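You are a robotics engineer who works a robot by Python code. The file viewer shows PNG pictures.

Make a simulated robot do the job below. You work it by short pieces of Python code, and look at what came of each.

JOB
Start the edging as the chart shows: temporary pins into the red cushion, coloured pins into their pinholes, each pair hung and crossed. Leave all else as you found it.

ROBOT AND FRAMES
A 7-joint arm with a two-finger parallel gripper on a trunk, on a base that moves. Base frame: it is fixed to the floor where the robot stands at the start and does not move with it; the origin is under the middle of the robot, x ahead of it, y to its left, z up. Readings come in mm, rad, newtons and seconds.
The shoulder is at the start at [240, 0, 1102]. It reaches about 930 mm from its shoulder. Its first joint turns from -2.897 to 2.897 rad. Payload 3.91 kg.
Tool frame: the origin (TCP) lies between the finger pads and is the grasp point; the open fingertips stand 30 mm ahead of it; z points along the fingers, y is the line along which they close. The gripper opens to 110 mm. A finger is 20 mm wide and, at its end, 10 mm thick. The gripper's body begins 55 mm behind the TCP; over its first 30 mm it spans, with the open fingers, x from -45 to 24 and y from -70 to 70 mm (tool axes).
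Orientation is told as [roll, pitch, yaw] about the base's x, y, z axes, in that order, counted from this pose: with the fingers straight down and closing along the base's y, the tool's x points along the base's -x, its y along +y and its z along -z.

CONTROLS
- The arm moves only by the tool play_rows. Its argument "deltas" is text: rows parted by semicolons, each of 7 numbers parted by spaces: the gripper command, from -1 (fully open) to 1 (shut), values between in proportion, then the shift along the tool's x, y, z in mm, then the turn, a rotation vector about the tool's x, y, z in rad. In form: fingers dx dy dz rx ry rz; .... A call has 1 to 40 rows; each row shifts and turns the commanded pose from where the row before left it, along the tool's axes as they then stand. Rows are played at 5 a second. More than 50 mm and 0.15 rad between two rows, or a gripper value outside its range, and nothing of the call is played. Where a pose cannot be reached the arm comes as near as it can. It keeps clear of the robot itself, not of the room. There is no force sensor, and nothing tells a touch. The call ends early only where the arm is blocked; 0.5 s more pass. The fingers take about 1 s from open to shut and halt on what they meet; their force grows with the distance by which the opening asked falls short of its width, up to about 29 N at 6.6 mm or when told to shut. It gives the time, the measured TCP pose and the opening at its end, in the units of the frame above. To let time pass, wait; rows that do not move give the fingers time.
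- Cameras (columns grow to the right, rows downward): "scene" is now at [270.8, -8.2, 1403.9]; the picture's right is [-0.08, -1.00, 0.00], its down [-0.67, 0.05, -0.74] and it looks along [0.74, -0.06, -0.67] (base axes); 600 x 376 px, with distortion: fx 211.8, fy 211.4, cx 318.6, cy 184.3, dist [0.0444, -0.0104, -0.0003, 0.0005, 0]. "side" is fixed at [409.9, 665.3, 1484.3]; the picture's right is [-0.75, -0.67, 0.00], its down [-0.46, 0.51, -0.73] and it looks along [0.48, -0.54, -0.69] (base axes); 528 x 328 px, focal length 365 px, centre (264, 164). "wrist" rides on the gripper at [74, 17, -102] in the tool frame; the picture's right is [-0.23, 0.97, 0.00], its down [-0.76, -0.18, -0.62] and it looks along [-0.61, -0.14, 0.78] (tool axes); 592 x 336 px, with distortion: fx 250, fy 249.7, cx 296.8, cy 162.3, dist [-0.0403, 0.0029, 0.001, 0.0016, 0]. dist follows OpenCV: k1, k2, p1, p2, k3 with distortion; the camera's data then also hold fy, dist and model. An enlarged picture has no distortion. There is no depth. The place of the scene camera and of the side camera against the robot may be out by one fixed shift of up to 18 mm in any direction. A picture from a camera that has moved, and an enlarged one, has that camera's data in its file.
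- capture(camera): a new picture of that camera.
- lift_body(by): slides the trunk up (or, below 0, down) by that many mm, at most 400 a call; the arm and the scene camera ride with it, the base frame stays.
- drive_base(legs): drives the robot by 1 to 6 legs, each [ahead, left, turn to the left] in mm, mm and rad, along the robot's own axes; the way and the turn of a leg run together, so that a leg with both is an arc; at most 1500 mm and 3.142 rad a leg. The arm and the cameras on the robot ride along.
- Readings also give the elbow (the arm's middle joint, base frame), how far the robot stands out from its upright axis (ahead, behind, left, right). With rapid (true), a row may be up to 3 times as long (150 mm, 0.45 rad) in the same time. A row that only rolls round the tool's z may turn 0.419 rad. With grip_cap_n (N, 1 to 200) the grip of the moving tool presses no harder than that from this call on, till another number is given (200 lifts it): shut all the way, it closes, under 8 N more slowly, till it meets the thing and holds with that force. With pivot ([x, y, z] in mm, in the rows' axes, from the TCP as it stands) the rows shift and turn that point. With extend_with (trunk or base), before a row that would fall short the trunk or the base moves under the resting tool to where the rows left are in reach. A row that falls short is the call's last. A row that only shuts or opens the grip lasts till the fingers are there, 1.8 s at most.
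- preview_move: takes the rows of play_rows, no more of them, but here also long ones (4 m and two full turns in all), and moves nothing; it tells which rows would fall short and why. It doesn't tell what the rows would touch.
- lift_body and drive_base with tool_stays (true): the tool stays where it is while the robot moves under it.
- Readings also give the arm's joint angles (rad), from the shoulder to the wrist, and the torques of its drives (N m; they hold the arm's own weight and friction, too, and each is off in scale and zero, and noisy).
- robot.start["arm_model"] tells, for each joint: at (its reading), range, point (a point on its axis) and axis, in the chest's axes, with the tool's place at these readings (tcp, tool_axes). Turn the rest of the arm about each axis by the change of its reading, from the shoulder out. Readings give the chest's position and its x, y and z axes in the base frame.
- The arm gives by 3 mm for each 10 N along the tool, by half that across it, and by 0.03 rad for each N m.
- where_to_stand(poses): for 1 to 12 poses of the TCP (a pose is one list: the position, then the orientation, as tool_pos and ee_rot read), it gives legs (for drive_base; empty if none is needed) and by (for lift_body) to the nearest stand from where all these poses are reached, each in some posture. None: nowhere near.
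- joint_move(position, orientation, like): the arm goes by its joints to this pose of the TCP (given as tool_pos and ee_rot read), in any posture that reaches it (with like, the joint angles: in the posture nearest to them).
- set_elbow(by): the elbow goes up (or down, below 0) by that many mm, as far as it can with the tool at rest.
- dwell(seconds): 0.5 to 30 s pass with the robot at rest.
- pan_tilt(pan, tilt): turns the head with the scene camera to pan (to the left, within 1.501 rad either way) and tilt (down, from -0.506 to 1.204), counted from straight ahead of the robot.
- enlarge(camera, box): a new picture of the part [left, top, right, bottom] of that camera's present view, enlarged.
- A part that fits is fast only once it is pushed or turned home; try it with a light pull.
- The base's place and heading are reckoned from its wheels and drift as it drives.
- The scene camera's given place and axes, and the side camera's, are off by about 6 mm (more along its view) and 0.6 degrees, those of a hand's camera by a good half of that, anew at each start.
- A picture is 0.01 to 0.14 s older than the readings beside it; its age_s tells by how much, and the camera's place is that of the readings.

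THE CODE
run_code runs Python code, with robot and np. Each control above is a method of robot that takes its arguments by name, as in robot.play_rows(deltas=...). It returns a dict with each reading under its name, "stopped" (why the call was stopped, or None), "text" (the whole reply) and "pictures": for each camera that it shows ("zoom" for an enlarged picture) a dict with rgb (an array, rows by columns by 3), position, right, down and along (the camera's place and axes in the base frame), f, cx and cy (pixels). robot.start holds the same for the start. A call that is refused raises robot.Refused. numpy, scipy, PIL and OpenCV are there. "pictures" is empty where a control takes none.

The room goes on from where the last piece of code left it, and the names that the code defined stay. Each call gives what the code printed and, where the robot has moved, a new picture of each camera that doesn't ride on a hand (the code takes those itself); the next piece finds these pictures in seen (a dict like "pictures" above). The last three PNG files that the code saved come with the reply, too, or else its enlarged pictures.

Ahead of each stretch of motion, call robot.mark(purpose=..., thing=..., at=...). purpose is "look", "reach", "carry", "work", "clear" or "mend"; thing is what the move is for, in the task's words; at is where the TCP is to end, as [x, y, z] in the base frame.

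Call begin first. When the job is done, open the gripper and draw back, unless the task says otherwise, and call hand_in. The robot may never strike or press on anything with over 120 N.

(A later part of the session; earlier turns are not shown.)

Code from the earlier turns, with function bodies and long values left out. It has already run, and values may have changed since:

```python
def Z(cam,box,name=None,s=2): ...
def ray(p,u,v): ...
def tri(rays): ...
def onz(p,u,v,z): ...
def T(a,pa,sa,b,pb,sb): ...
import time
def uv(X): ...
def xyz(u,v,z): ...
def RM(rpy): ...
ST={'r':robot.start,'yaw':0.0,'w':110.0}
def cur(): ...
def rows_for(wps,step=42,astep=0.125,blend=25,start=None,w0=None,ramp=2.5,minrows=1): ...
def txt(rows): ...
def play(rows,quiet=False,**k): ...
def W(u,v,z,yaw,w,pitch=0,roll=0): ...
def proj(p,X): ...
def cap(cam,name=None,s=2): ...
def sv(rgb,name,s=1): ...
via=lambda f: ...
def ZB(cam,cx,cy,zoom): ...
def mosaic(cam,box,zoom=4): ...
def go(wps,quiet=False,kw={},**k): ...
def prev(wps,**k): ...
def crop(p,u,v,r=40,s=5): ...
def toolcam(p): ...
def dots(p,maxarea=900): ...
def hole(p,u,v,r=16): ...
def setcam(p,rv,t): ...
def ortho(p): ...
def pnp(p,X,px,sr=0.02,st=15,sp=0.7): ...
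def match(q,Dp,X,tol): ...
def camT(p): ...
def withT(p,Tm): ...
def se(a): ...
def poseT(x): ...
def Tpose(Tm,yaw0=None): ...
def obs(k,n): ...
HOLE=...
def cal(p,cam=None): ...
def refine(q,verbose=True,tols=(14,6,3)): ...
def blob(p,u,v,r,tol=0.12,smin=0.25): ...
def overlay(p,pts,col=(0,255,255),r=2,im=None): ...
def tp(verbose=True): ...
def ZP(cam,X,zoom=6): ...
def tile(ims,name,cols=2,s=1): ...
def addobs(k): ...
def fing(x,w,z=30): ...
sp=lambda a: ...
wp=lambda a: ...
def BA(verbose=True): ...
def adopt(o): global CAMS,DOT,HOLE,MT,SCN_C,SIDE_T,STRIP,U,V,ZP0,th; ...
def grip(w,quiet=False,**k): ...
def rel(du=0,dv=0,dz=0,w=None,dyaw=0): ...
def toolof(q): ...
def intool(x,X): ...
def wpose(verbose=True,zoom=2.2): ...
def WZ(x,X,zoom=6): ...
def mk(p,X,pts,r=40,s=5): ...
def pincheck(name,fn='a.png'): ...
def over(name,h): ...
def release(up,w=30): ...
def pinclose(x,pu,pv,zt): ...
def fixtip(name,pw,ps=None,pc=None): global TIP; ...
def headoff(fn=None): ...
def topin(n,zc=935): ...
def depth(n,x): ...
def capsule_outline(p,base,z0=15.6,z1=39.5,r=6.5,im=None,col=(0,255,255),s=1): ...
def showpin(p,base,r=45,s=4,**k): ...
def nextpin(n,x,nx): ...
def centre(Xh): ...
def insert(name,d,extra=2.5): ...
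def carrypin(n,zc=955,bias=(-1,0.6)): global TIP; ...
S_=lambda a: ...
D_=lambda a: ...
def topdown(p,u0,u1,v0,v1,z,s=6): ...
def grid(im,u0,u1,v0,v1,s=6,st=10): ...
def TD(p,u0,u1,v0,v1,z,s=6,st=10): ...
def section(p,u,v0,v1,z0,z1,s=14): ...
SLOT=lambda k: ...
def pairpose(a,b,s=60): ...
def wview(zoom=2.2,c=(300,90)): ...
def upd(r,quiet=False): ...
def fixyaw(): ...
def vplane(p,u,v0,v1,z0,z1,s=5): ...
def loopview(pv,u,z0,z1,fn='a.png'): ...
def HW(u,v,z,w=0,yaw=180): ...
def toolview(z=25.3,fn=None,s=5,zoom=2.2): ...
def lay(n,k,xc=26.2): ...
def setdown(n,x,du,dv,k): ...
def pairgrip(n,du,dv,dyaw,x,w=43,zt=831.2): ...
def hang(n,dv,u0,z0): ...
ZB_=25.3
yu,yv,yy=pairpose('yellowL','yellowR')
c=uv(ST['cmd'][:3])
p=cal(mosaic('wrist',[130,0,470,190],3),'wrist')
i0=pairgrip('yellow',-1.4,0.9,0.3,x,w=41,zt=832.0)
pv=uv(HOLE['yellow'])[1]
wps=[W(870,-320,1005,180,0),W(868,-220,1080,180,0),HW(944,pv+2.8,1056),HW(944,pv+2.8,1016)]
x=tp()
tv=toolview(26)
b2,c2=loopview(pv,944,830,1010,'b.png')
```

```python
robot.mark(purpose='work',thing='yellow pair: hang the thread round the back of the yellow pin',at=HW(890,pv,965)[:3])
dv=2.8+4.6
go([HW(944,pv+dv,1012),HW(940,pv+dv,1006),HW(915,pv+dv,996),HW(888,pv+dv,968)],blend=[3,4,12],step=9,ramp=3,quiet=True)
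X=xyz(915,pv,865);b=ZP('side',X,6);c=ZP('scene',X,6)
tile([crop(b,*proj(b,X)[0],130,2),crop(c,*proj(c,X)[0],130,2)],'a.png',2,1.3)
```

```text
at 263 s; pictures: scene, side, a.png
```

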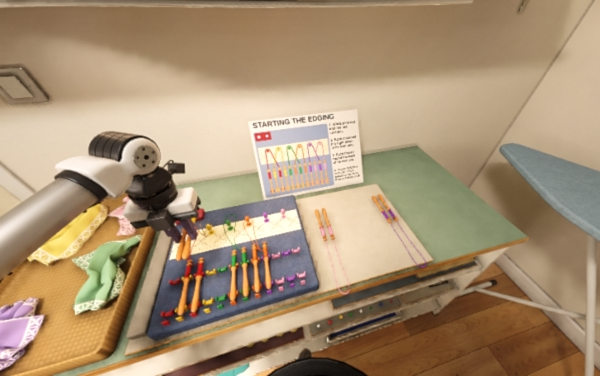

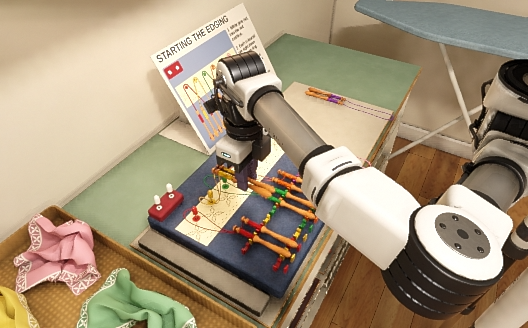

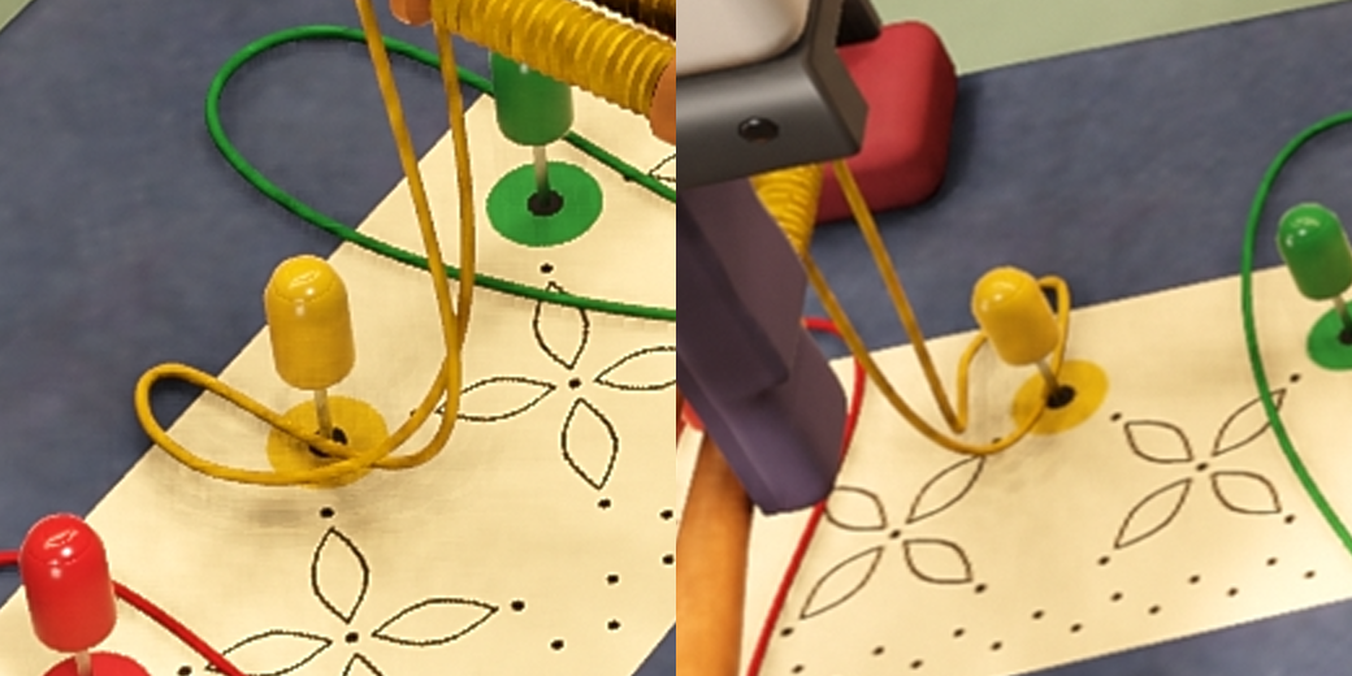

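```python
robot.mark(purpose='mend',thing='yellow pair: lift the loop that missed its pin',at=HW(938,pv+dv,1013)[:3])
go([HW(925,pv+dv+4,1008),HW(940,pv+dv+1,1016),HW(939,pv+dv,1012)],blend=[12,3],step=14,ramp=4,quiet=True)
x=tp();time.sleep(3)
b2,c2=loopview(pv,939,830,950,'b.png')
tile([b2,c2],'a.png',2,1.2)
```

```text
true uv [ 864.06  165.87 1036.47] rpy mrad [-2.35 -4.45] yaw 179.82 | true-cmd [ 1.06 -2.34 -1.03] [-2.35 -4.45 -3.22]
at 269 s; pictures: scene, side, b.png, a.png
```

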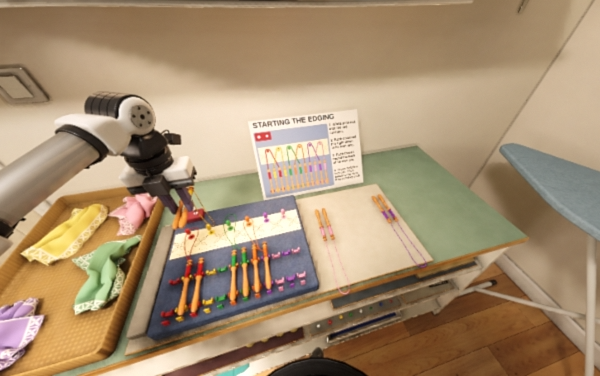

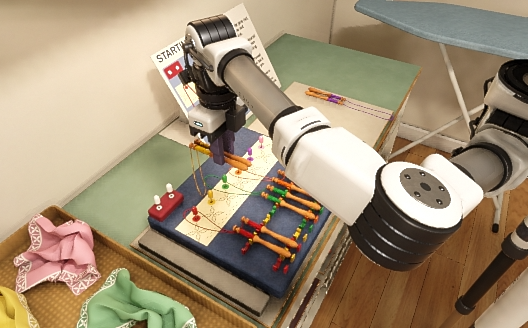

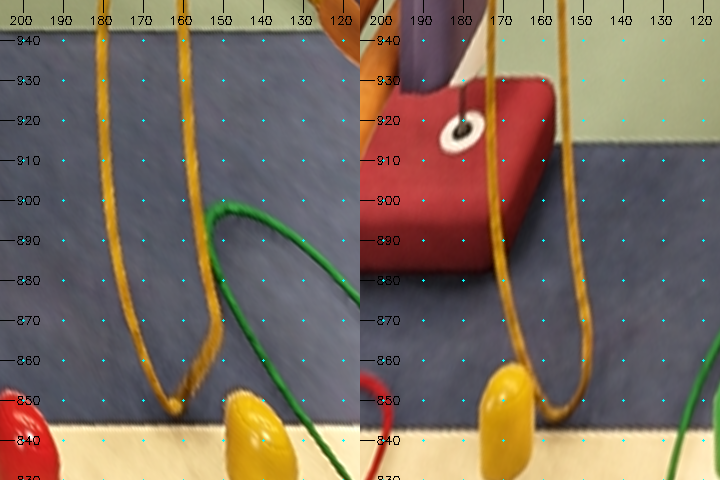

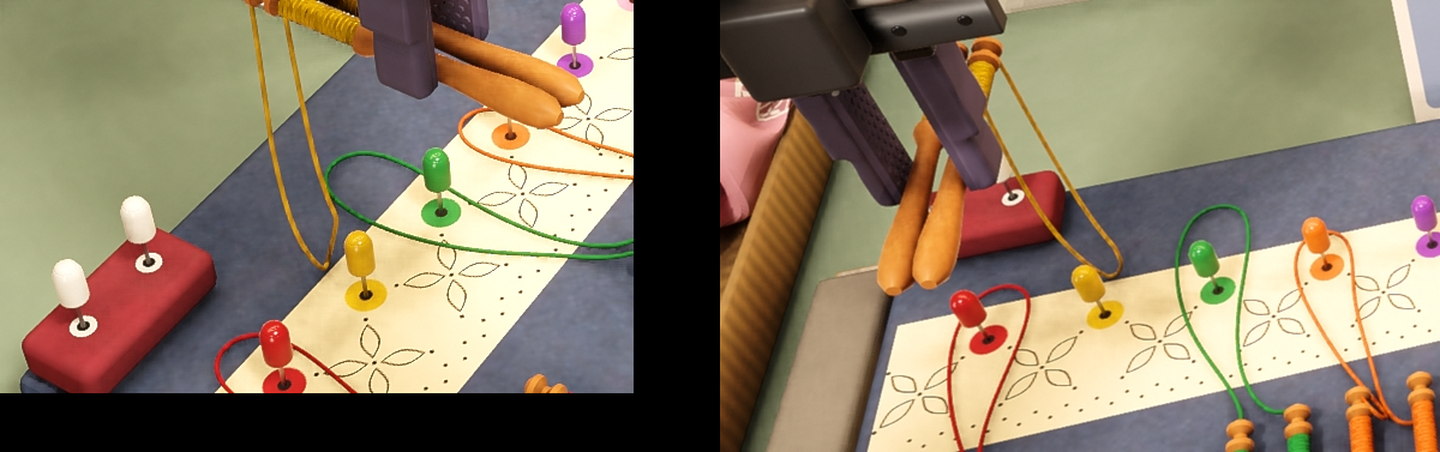

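```python
robot.mark(purpose='work',thing='yellow pair: hang the thread round the back of the yellow pin',at=HW(895,pv,1003)[:3])
dv+=1.5
go([HW(934,pv+dv,1011.5),HW(912,pv+dv,1011),HW(897,pv+dv,1005)],blend=[2,6],step=7,ramp=3,quiet=True)
X=xyz(915,pv,865);b=ZP('side',X,6);c=ZP('scene',X,6)
tile([crop(b,*proj(b,X)[0],110,3),crop(c,*proj(c,X)[0],110,3)],'a.png',2,1)
```

```text
at 274 s; pictures: scene, side, a.png
```

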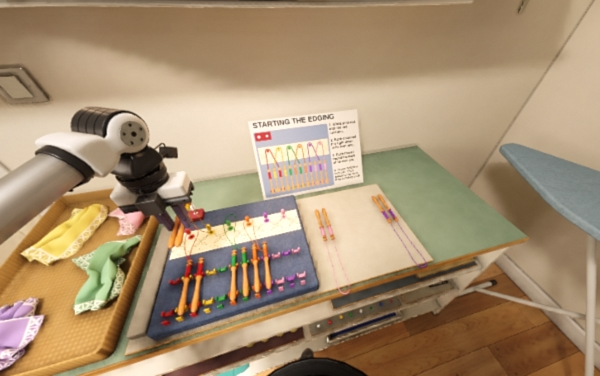

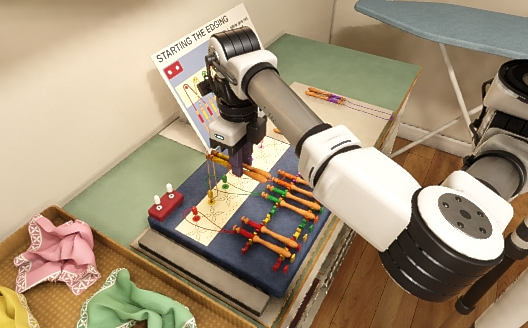

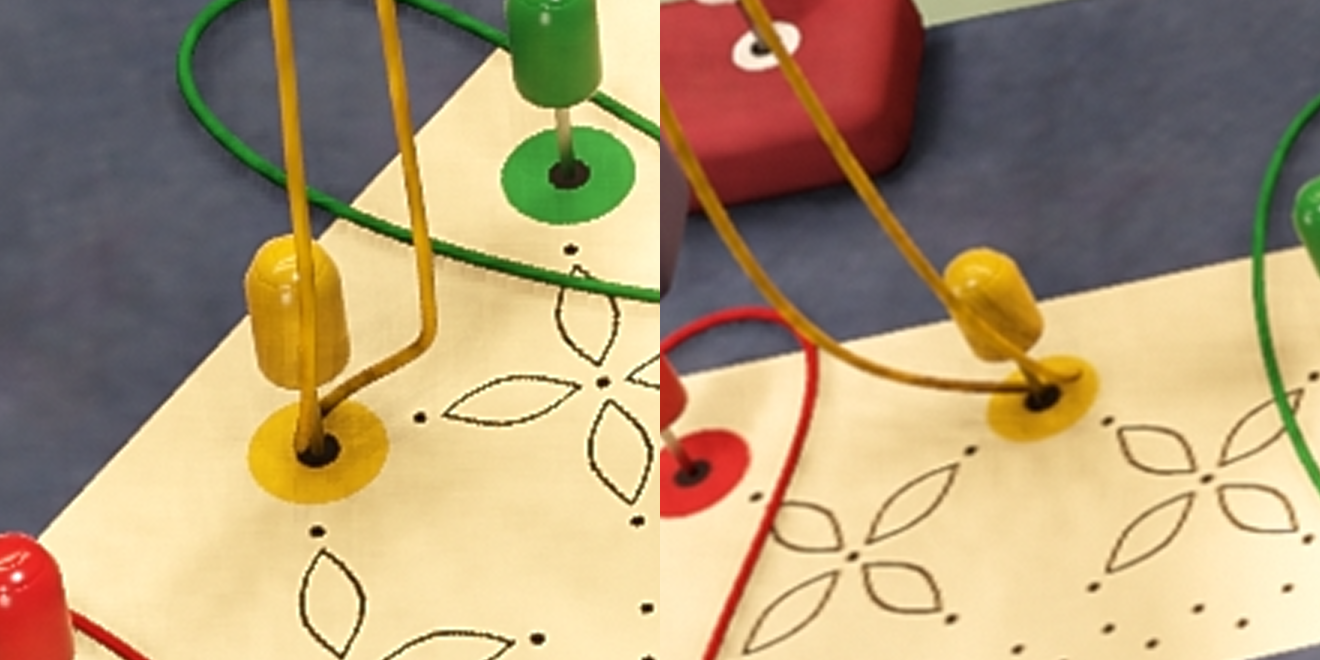

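```python
go([HW(870,pv+2,988),HW(843,pv-14,945)],blend=15,step=14,ramp=2,quiet=True)
X=xyz(900,pv,865);b=ZP('side',X,6);c=ZP('scene',X,6)
tile([crop(b,*proj(b,X)[0],130,2),crop(c,*proj(c,X)[0],130,2),tv],'a.png',3,1.2)
```

```text
at 279 s; pictures: scene, side, a.png
```

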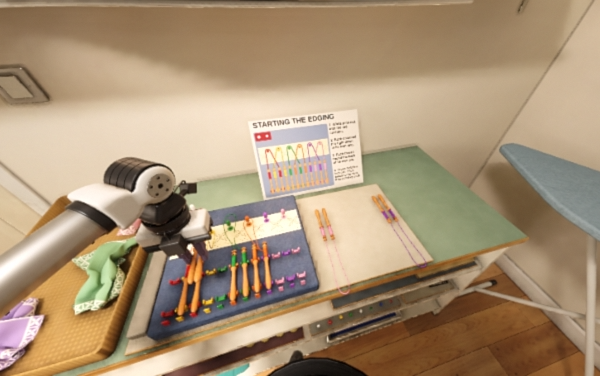

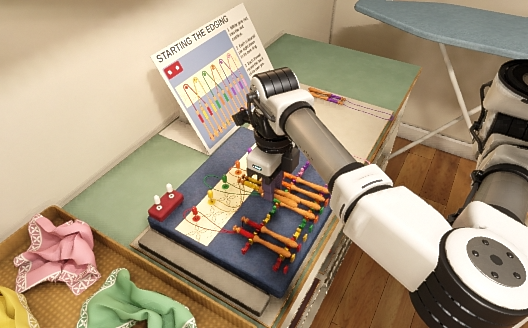

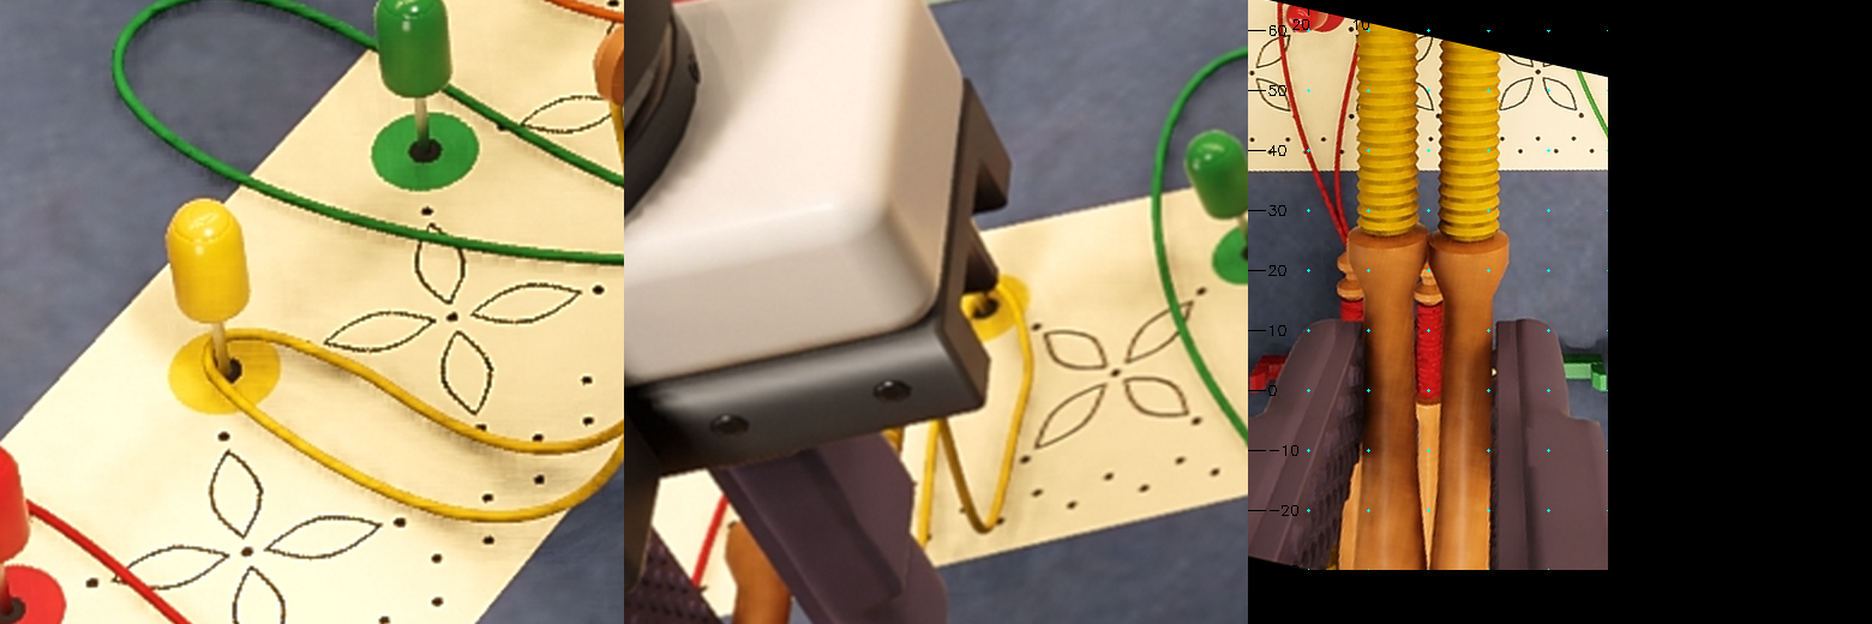

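```python
def lay(n,k,xc,first=True):
    rv=(SLOT(k)+SLOT(k+1))/2;pv=uv(HOLE[n])[1];uh=776.0-xc+76+0.6
    robot.mark(purpose='carry',thing=n+' pair: lay the bobbins in front of the pin',at=HW(uh,rv,861)[:3])
    go(([HW(858,(pv+rv)/2,915)] if first else [])+[HW(uh,rv+2.2,882),HW(uh,rv+2.2,867)],blend=[15,6] if first else 8,step=18,ramp=2,quiet=True)
    x=tp()
    p=cal(mosaic('wrist',[130,0,470,190],3),'wrist')
    b=ZP('side',xyz(865,pv-10,850),5)
    tile([TD(p,685,815,rv-55,rv+55,854,5),TD(p,685,815,rv-55,rv+55,x[2]-ZB_,5)],'a.png',2);sv(b['rgb'],'b.png',1.6);print('ridge',rv)
    return x
ZB_=26.0
x=lay('yellow',4,25.8,False)
```

```text
true uv [752.02 134.63 891.93] rpy mrad [-2.03 -5.28] yaw 179.8 | true-cmd [ 1.22 -0.37 -0.57] [-2.03 -5.28 -3.45]
ridge 132.79500000000002
at 285 s; pictures: scene, side, a.png, b.png
```

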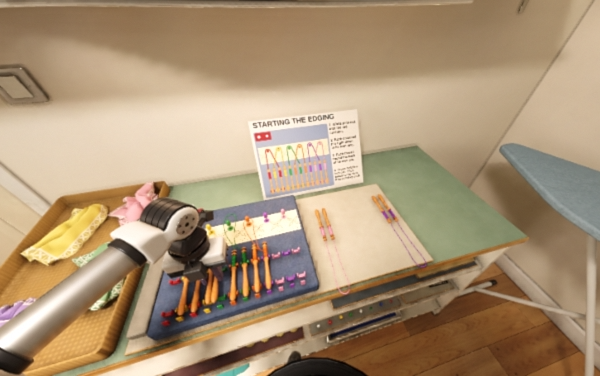

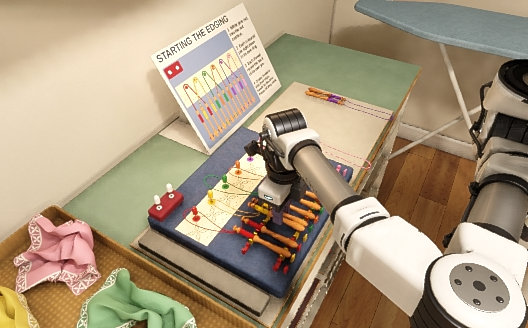

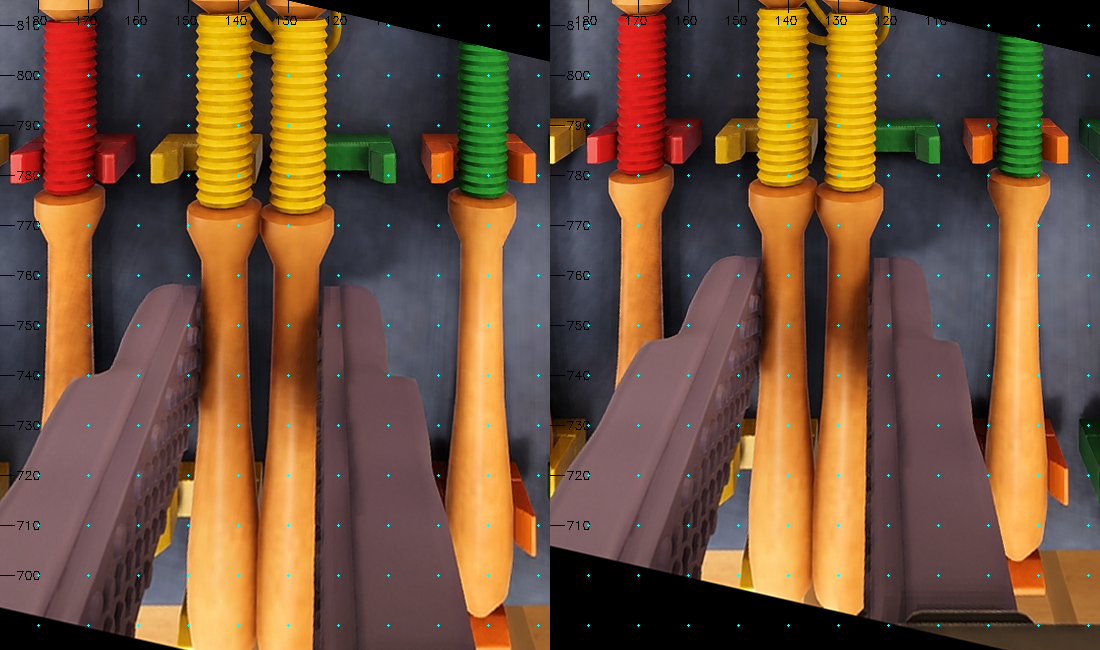

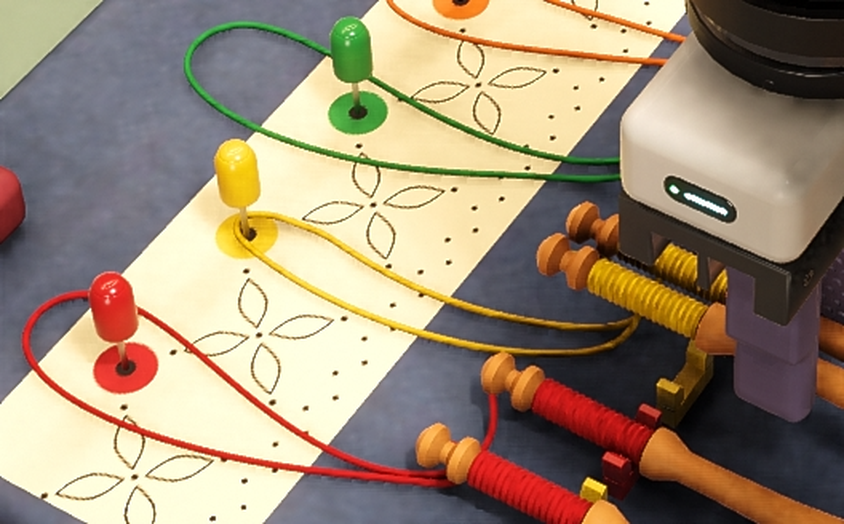

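```python
setdown('yellow',x,-1.4,-1.4,4)
```

```text
at 290 s; pictures: scene, side, a.png
```

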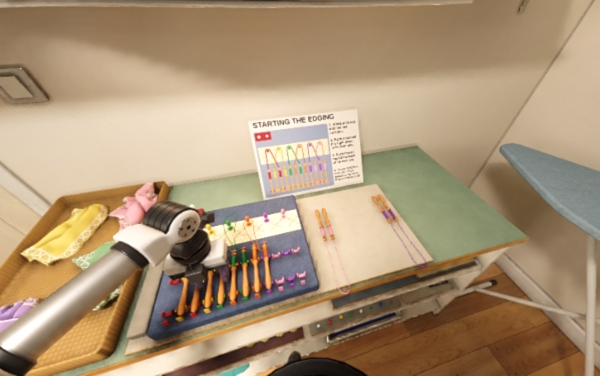

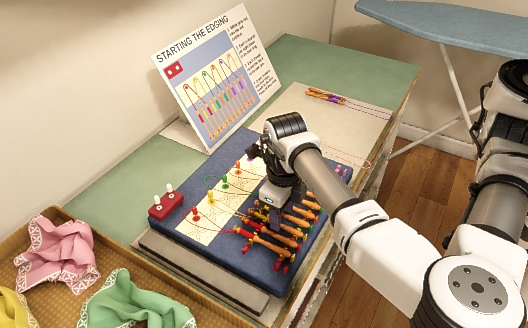

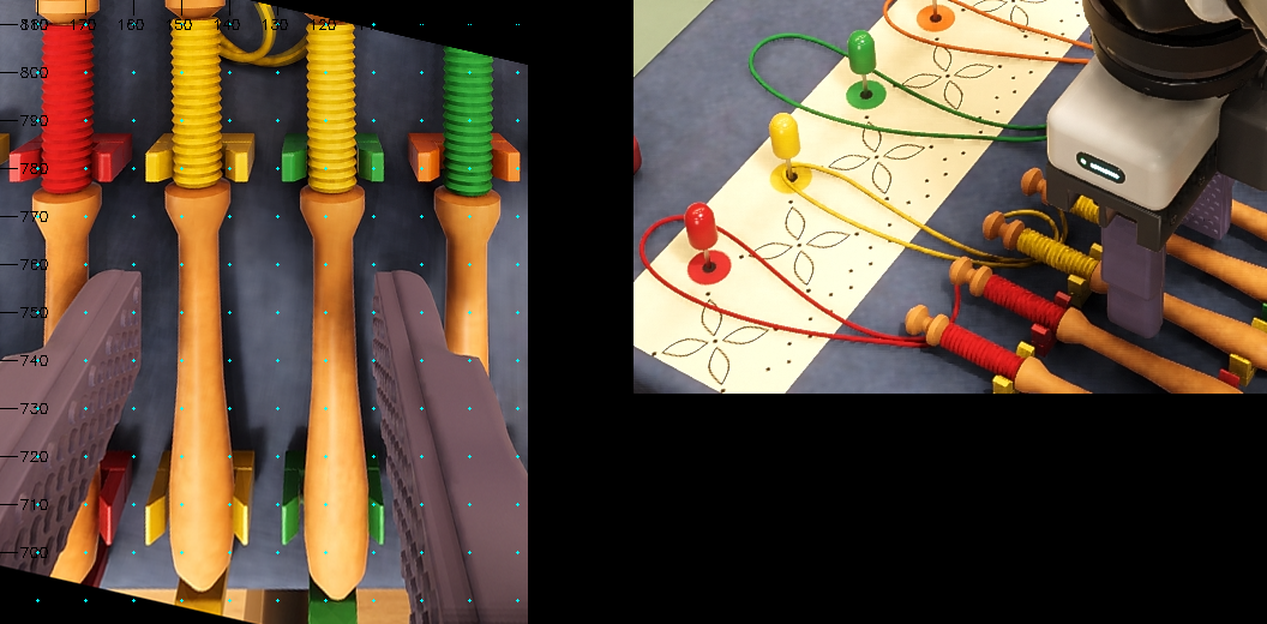

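```python
def topair(n):
    pu,pv_,py=pairpose(n+'L',n+'R');print(pu,pv_,py)
    c=uv(ST['cmd'][:3])
    robot.mark(purpose='reach',thing=n+' pair',at=list(xyz(pu,pv_,831)))
    wps=[W(c[0],c[1],925,180,46),W(pu,pv_+1.8,910,py,46),W(pu,pv_+1.8,868,py,46)]
    go(wps,blend=[14,25],step=45,astep=0.14,quiet=True);fixyaw()
    x=tp()
    p=cal(mosaic('wrist',[130,0,470,190],3),'wrist')
    tile([TD(p,int(pu-65),int(pu+75),int(pv_-50),int(pv_+50),805.3,5)],'a.png',1,1);return x
x=topair('purple')
```

```text
898.5164404011491 -430.46062787313355 -1.6384985941086825
true uv [ 897.34 -430.84  868.66] rpy mrad [4.81 0.83] yaw -1.64 | true-cmd [-1.18 -2.18  0.66] [4.81 0.83 0.01]
at 295 s; pictures: scene, side, a.png
```

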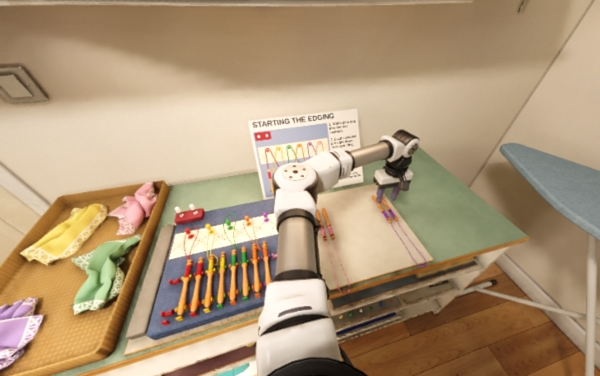

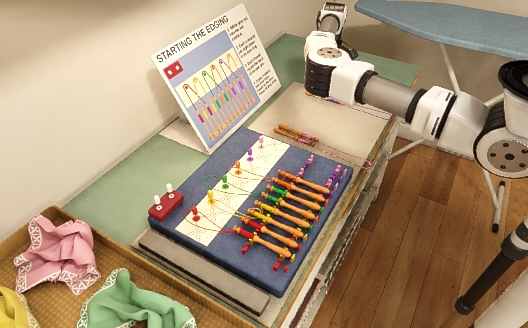

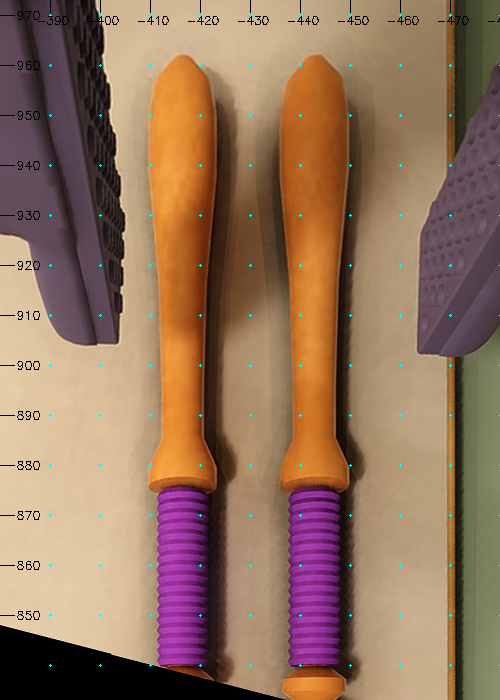

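```python
x[2]=866.9
i0=pairgrip('purple',3.3,1.1,1.6,x,w=43,zt=831.2)
assert 20<ST['r']['grip_width']<22.5
def topin2(n,u0,back=60):
    pv=uv(HOLE[n])[1];c=uv(ST['cmd'][:3])
    robot.mark(purpose='carry',thing=n+' pair to its pin',at=HW(u0,pv,1010)[:3])
    wps=[W(c[0]-back,c[1],1005,0,0),W(830,c[1]+(pv-c[1])*0.3,1080,55,0),HW(u0,pv+2.3,1056),HW(u0,pv+2.3,1014)]
    prev(wps,blend=[40,50,20],step=42,astep=0.125,ramp=4)
    go(wps,blend=[40,50,20],step=42,astep=0.125,ramp=4,quiet=True);fixyaw()
    x=tp();print('w',ST['r']['grip_width']);tv=toolview(25.5);time.sleep(3)
    b2,c2=loopview(pv,u0,830,980,'b.png');tile([b2,tv],'a.png',2,1.1);return x
x=topin2('purple',952)
```

```text
true uv [ 901.22 -428.26  831.  ] rpy mrad [1.82 2.33] yaw -0.04 | true-cmd [-0.6 -0.7 -1.3] [1.82 2.33 0.05]
w 21.0
34 every row is in reach
true uv [ 876.85   -6.78 1037.12] rpy mrad [ 2.91 -3.6 ] yaw 179.68 | true-cmd [ 0.85 -1.71 -2.38] [ 2.91 -3.6  -5.52]
w 20.8
at 315 s; pictures: scene, side, b.png, a.png
```

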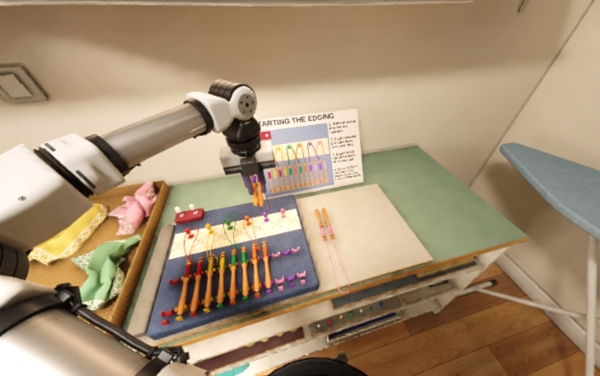

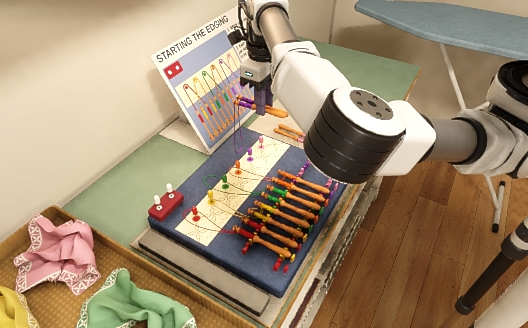

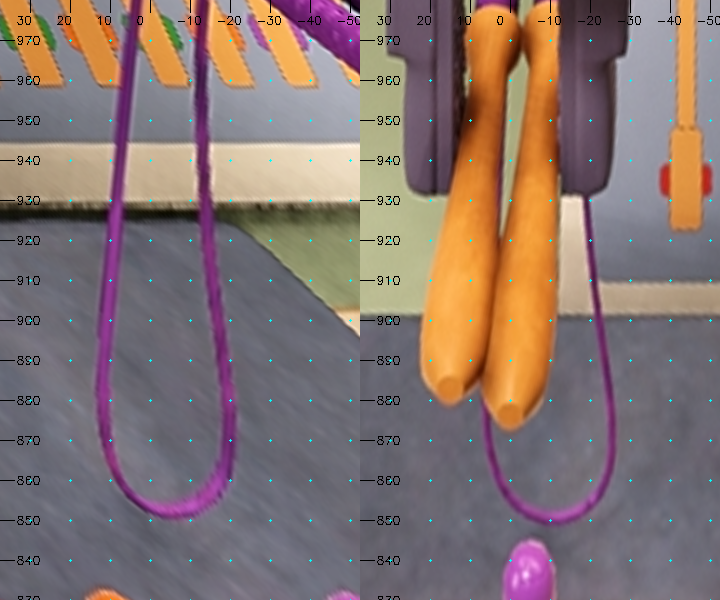

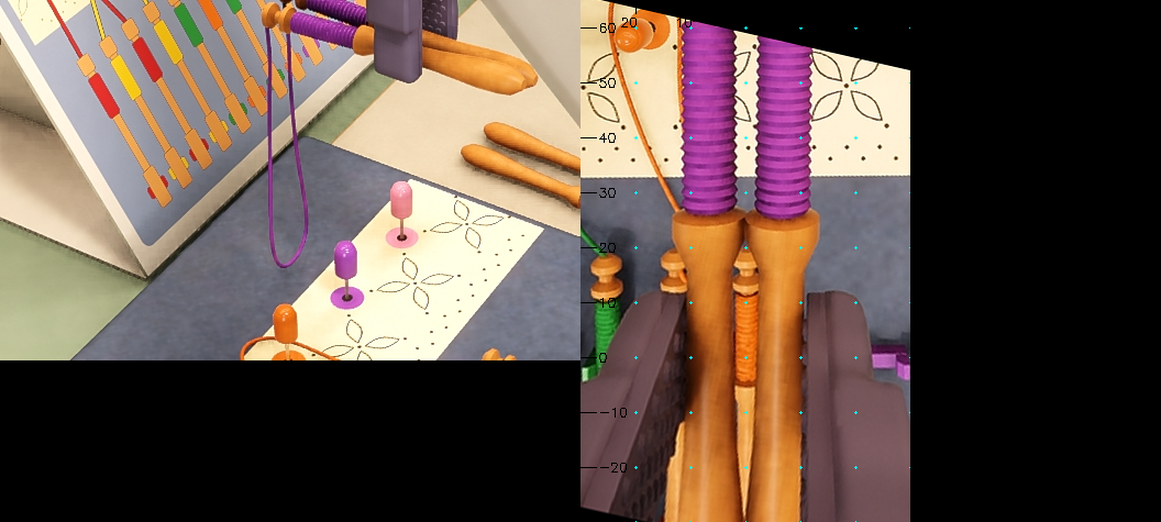

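```python
hang('purple',2.3+1.6,952,1004);print(ST['r']['grip_width'])
```

```text
20.8
at 319 s; pictures: scene, side, a.png
```

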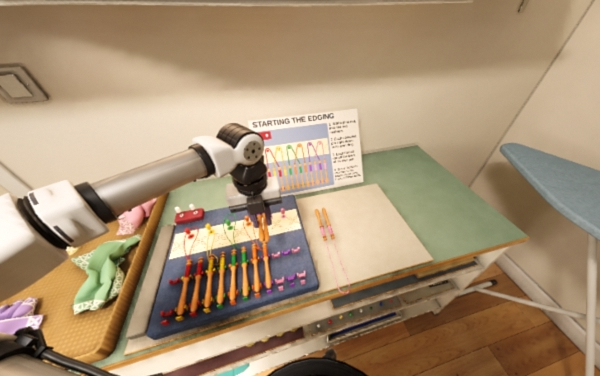

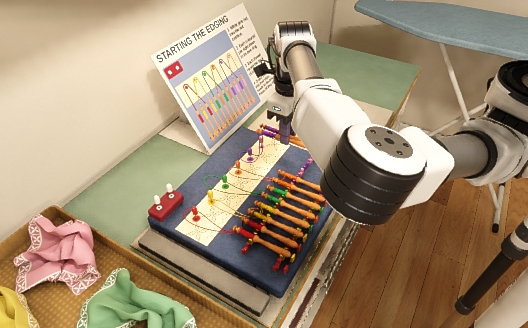

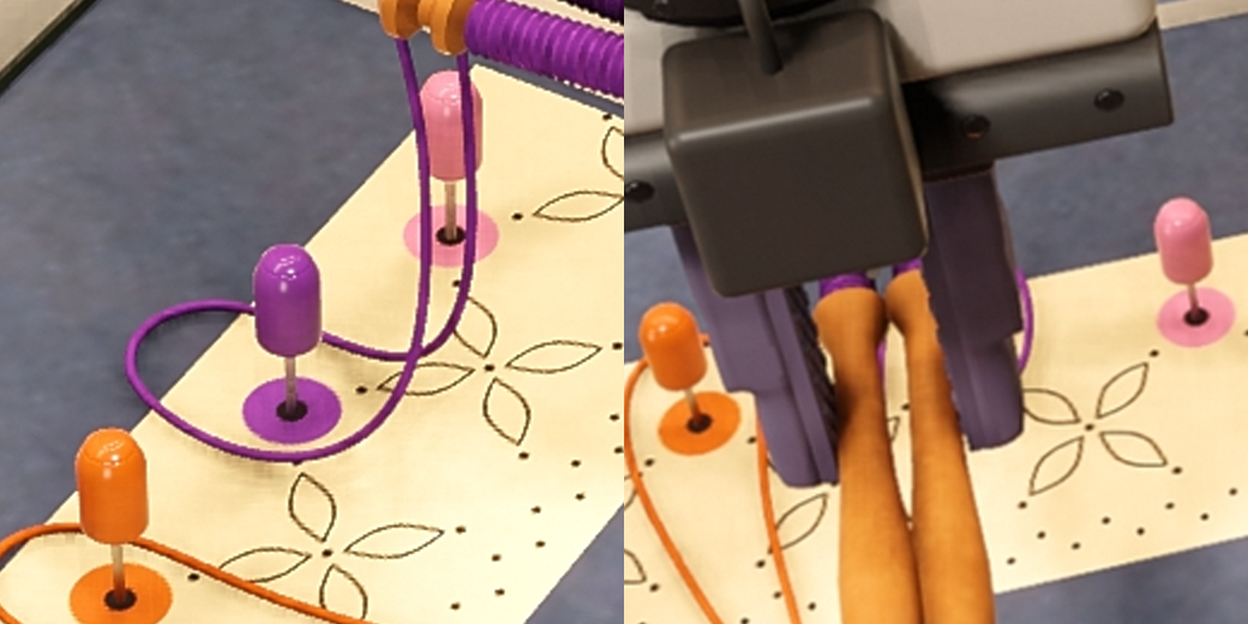

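```python
ZB_=25.6
x=lay('purple',10,25.8)
```

```text
true uv [750.05 -33.99 891.92] rpy mrad [ 3.12 -4.97] yaw 179.71 | true-cmd [-0.75 -0.8  -0.58] [ 3.12 -4.97 -5.01]
ridge -35.385000000000005
at 325 s; pictures: scene, side, a.png, b.png
```

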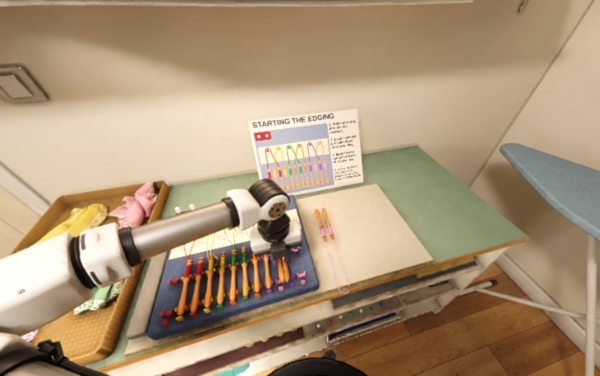

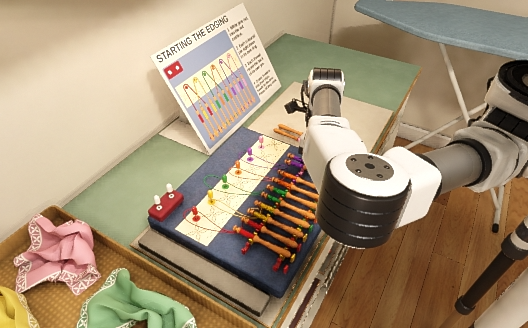

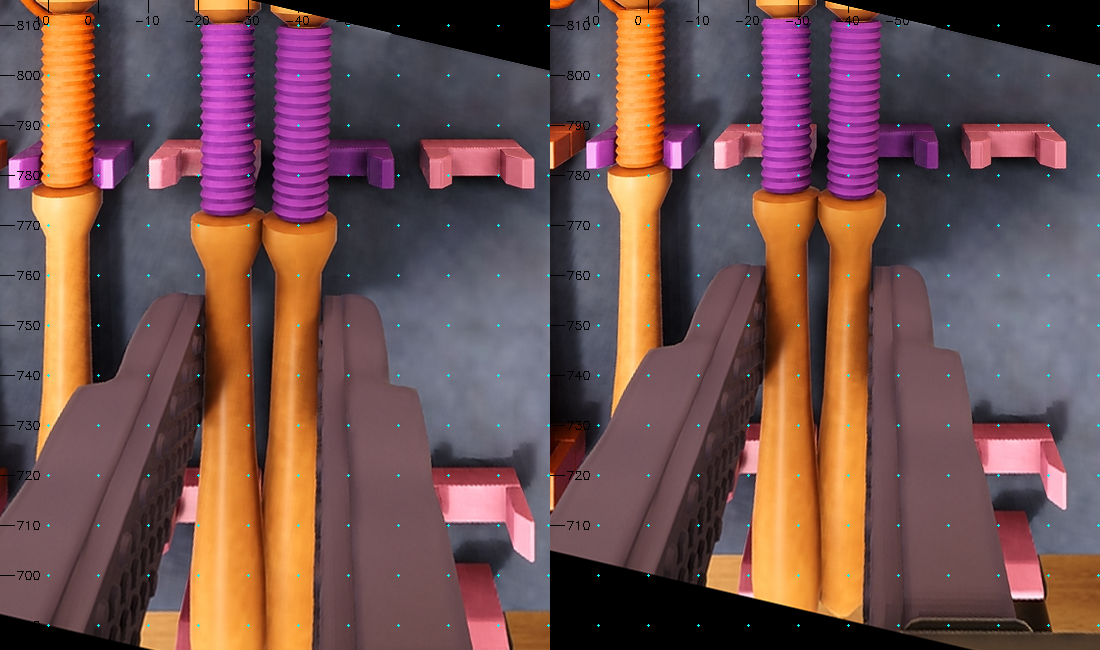

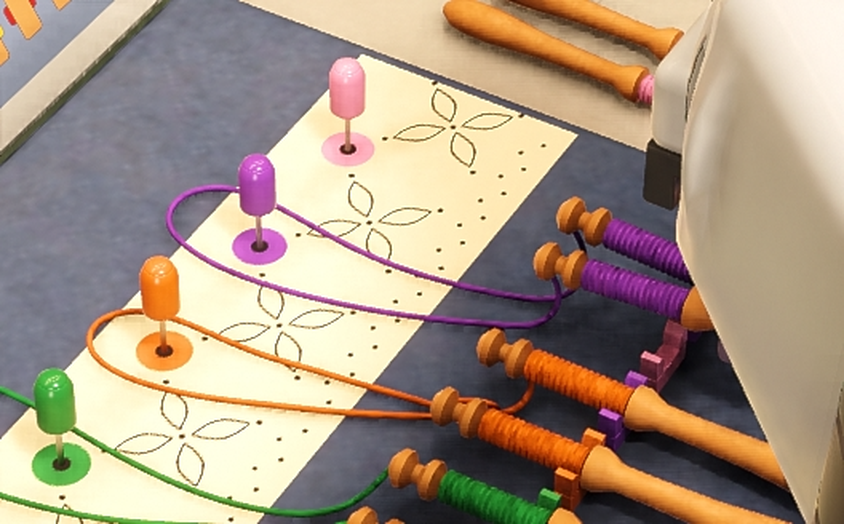

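```python
ZB_=26.3
setdown('purple',x,-0.3,-0.4,10)
```

```text
at 330 s; pictures: scene, side, a.png
```

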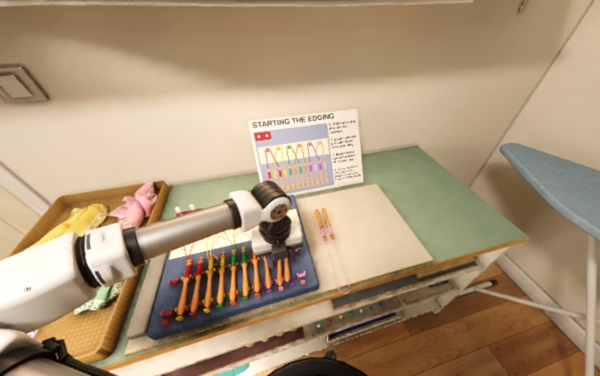

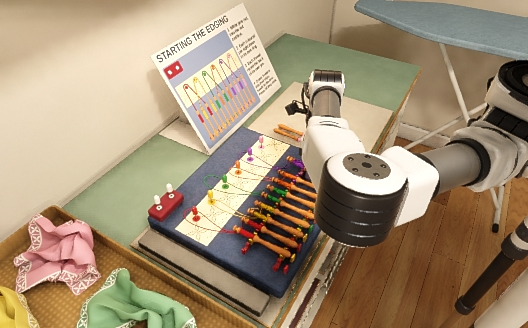

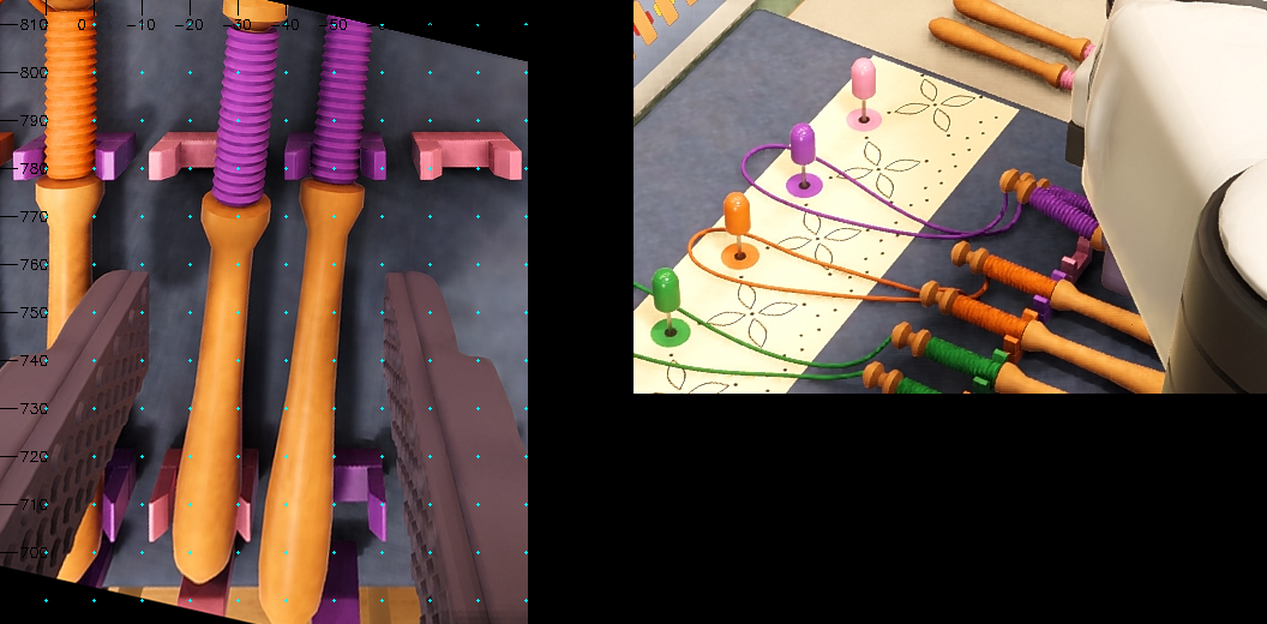

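```python
x=tp();xu=uv(x[:3]);dv_=-64.4-xu[1]
robot.mark(purpose='mend',thing='purple bobbins askew on the clip walls',at=list(xyz(751,-68,884)))
go([rel(0,0,12),rel(0,dv_,12,dyaw=-4),rel(0,dv_,8,dyaw=-4)],blend=[4,3],step=14,ramp=1.5,quiet=True)
x=tp()
p=cal(mosaic('wrist',[130,0,470,190],3),'wrist')
tile([TD(p,685,815,-100,10,856,5),TD(p,685,815,-100,10,x[2]-30,5)],'a.png',2,1)
```

```text
true uv [750.46 -36.58 886.82] rpy mrad [-3.99 -3.44] yaw 179.71 | true-cmd [-0.04 -2.99 -0.36] [-3.99 -3.44 -5.05]
true uv [749.71 -62.82 895.05] rpy mrad [-5.81 -3.28] yaw 176.07 | true-cmd [-0.79 -1.41 -0.14] [-5.81 -3.28  1.25]
at 331 s; pictures: scene, side, a.png
```

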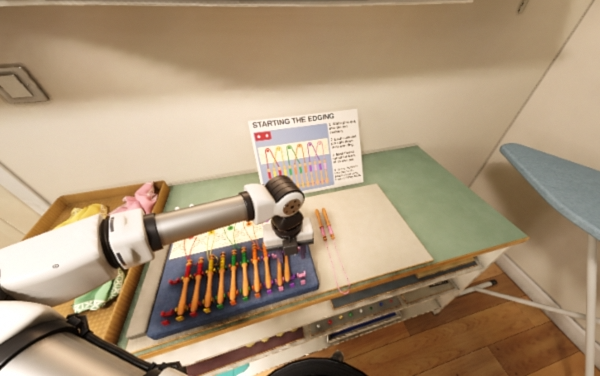

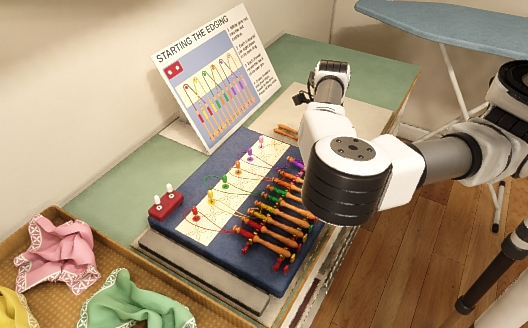

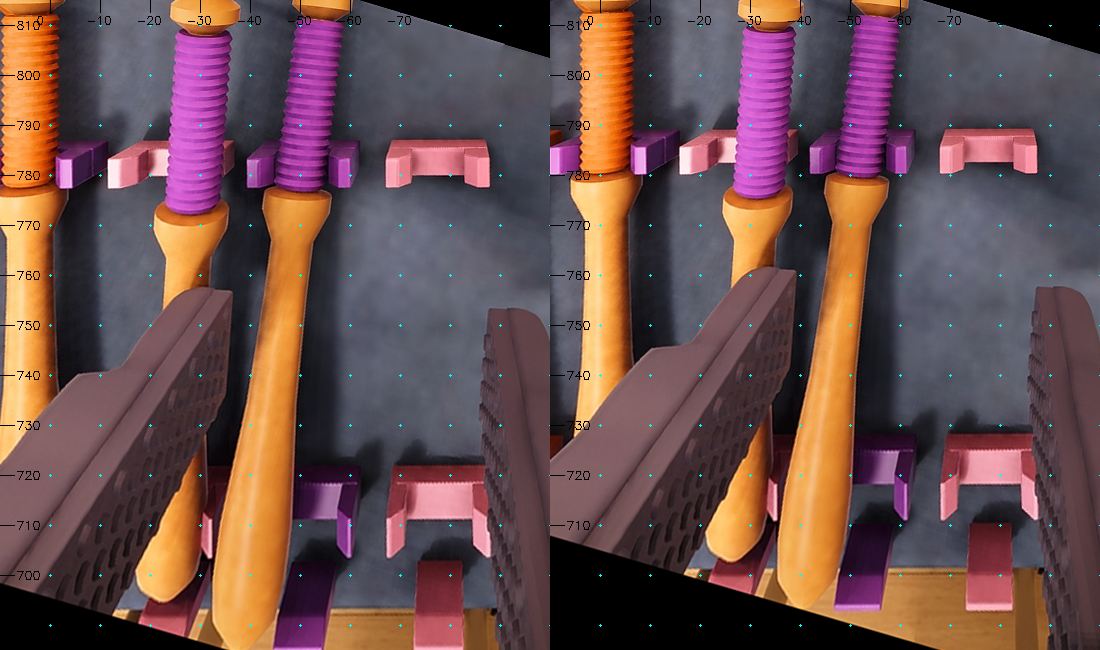

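```python
go([rel(0,-1.8,-2),rel(0,-1.8,-11.5),rel(0,-6.3,-11.5)],blend=[1,1],step=4,ramp=1,quiet=True)
x=tp()
p=cal(mosaic('wrist',[130,0,470,190],3),'wrist')
tile([TD(p,685,815,-100,10,853,5)],'a.png',1,1)
```

```text
true uv [750.44 -70.93 883.85] rpy mrad [-7.24 -3.02] yaw 176.04 | true-cmd [-0.06 -3.22  0.17] [-7.24 -3.02  0.61]
at 333 s; pictures: scene, side, a.png
```

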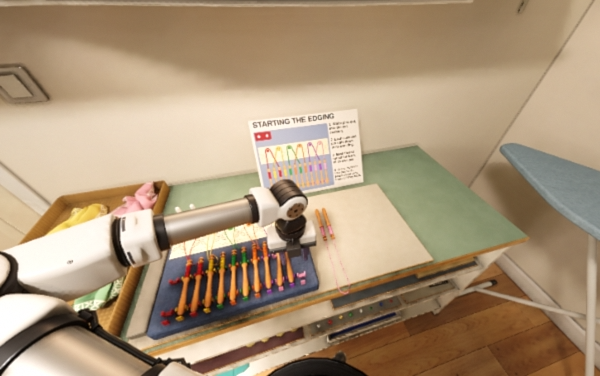

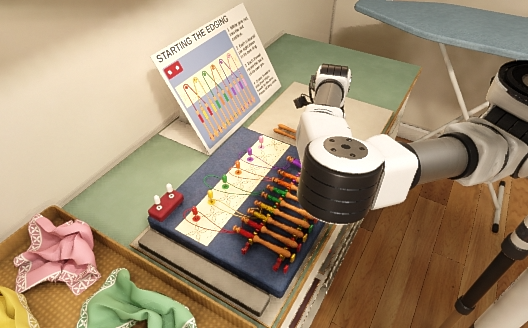

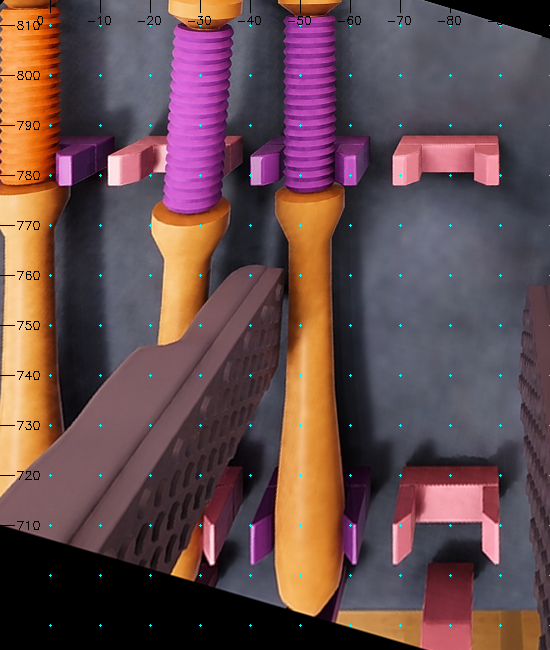

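```python
go([rel(0,10,0)],step=5,ramp=1,quiet=True)
p=cal(mosaic('wrist',[130,0,470,190],3),'wrist')
tile([TD(p,685,815,-100,10,853,4)],'b.png',1,1)
```

```text
at 334 s; pictures: scene, side, b.png
```

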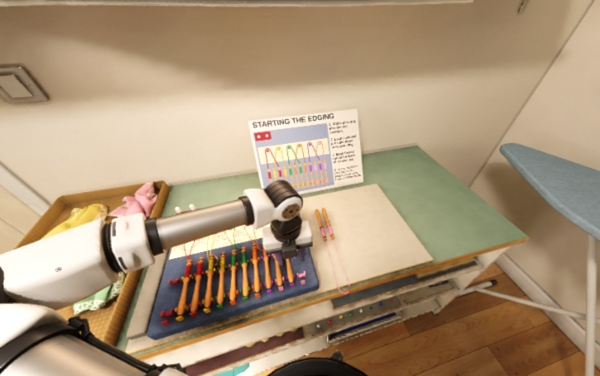

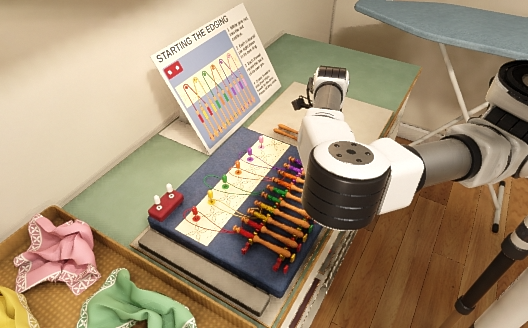

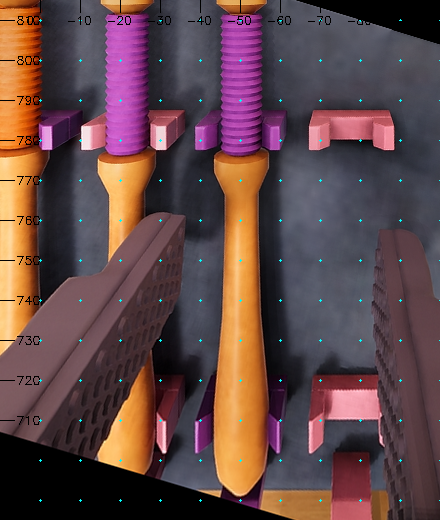

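```python
x=topair('pink')
```

```text
889.6831462766662 -195.29642087824143 -2.998599919088065
true uv [ 888.55 -196.17  866.72] rpy mrad [ 2.92 -2.23] yaw -3.18 | true-cmd [-1.13 -2.68 -1.28] [ 2.92 -2.23 -3.11]
at 340 s; pictures: scene, side, a.png
```

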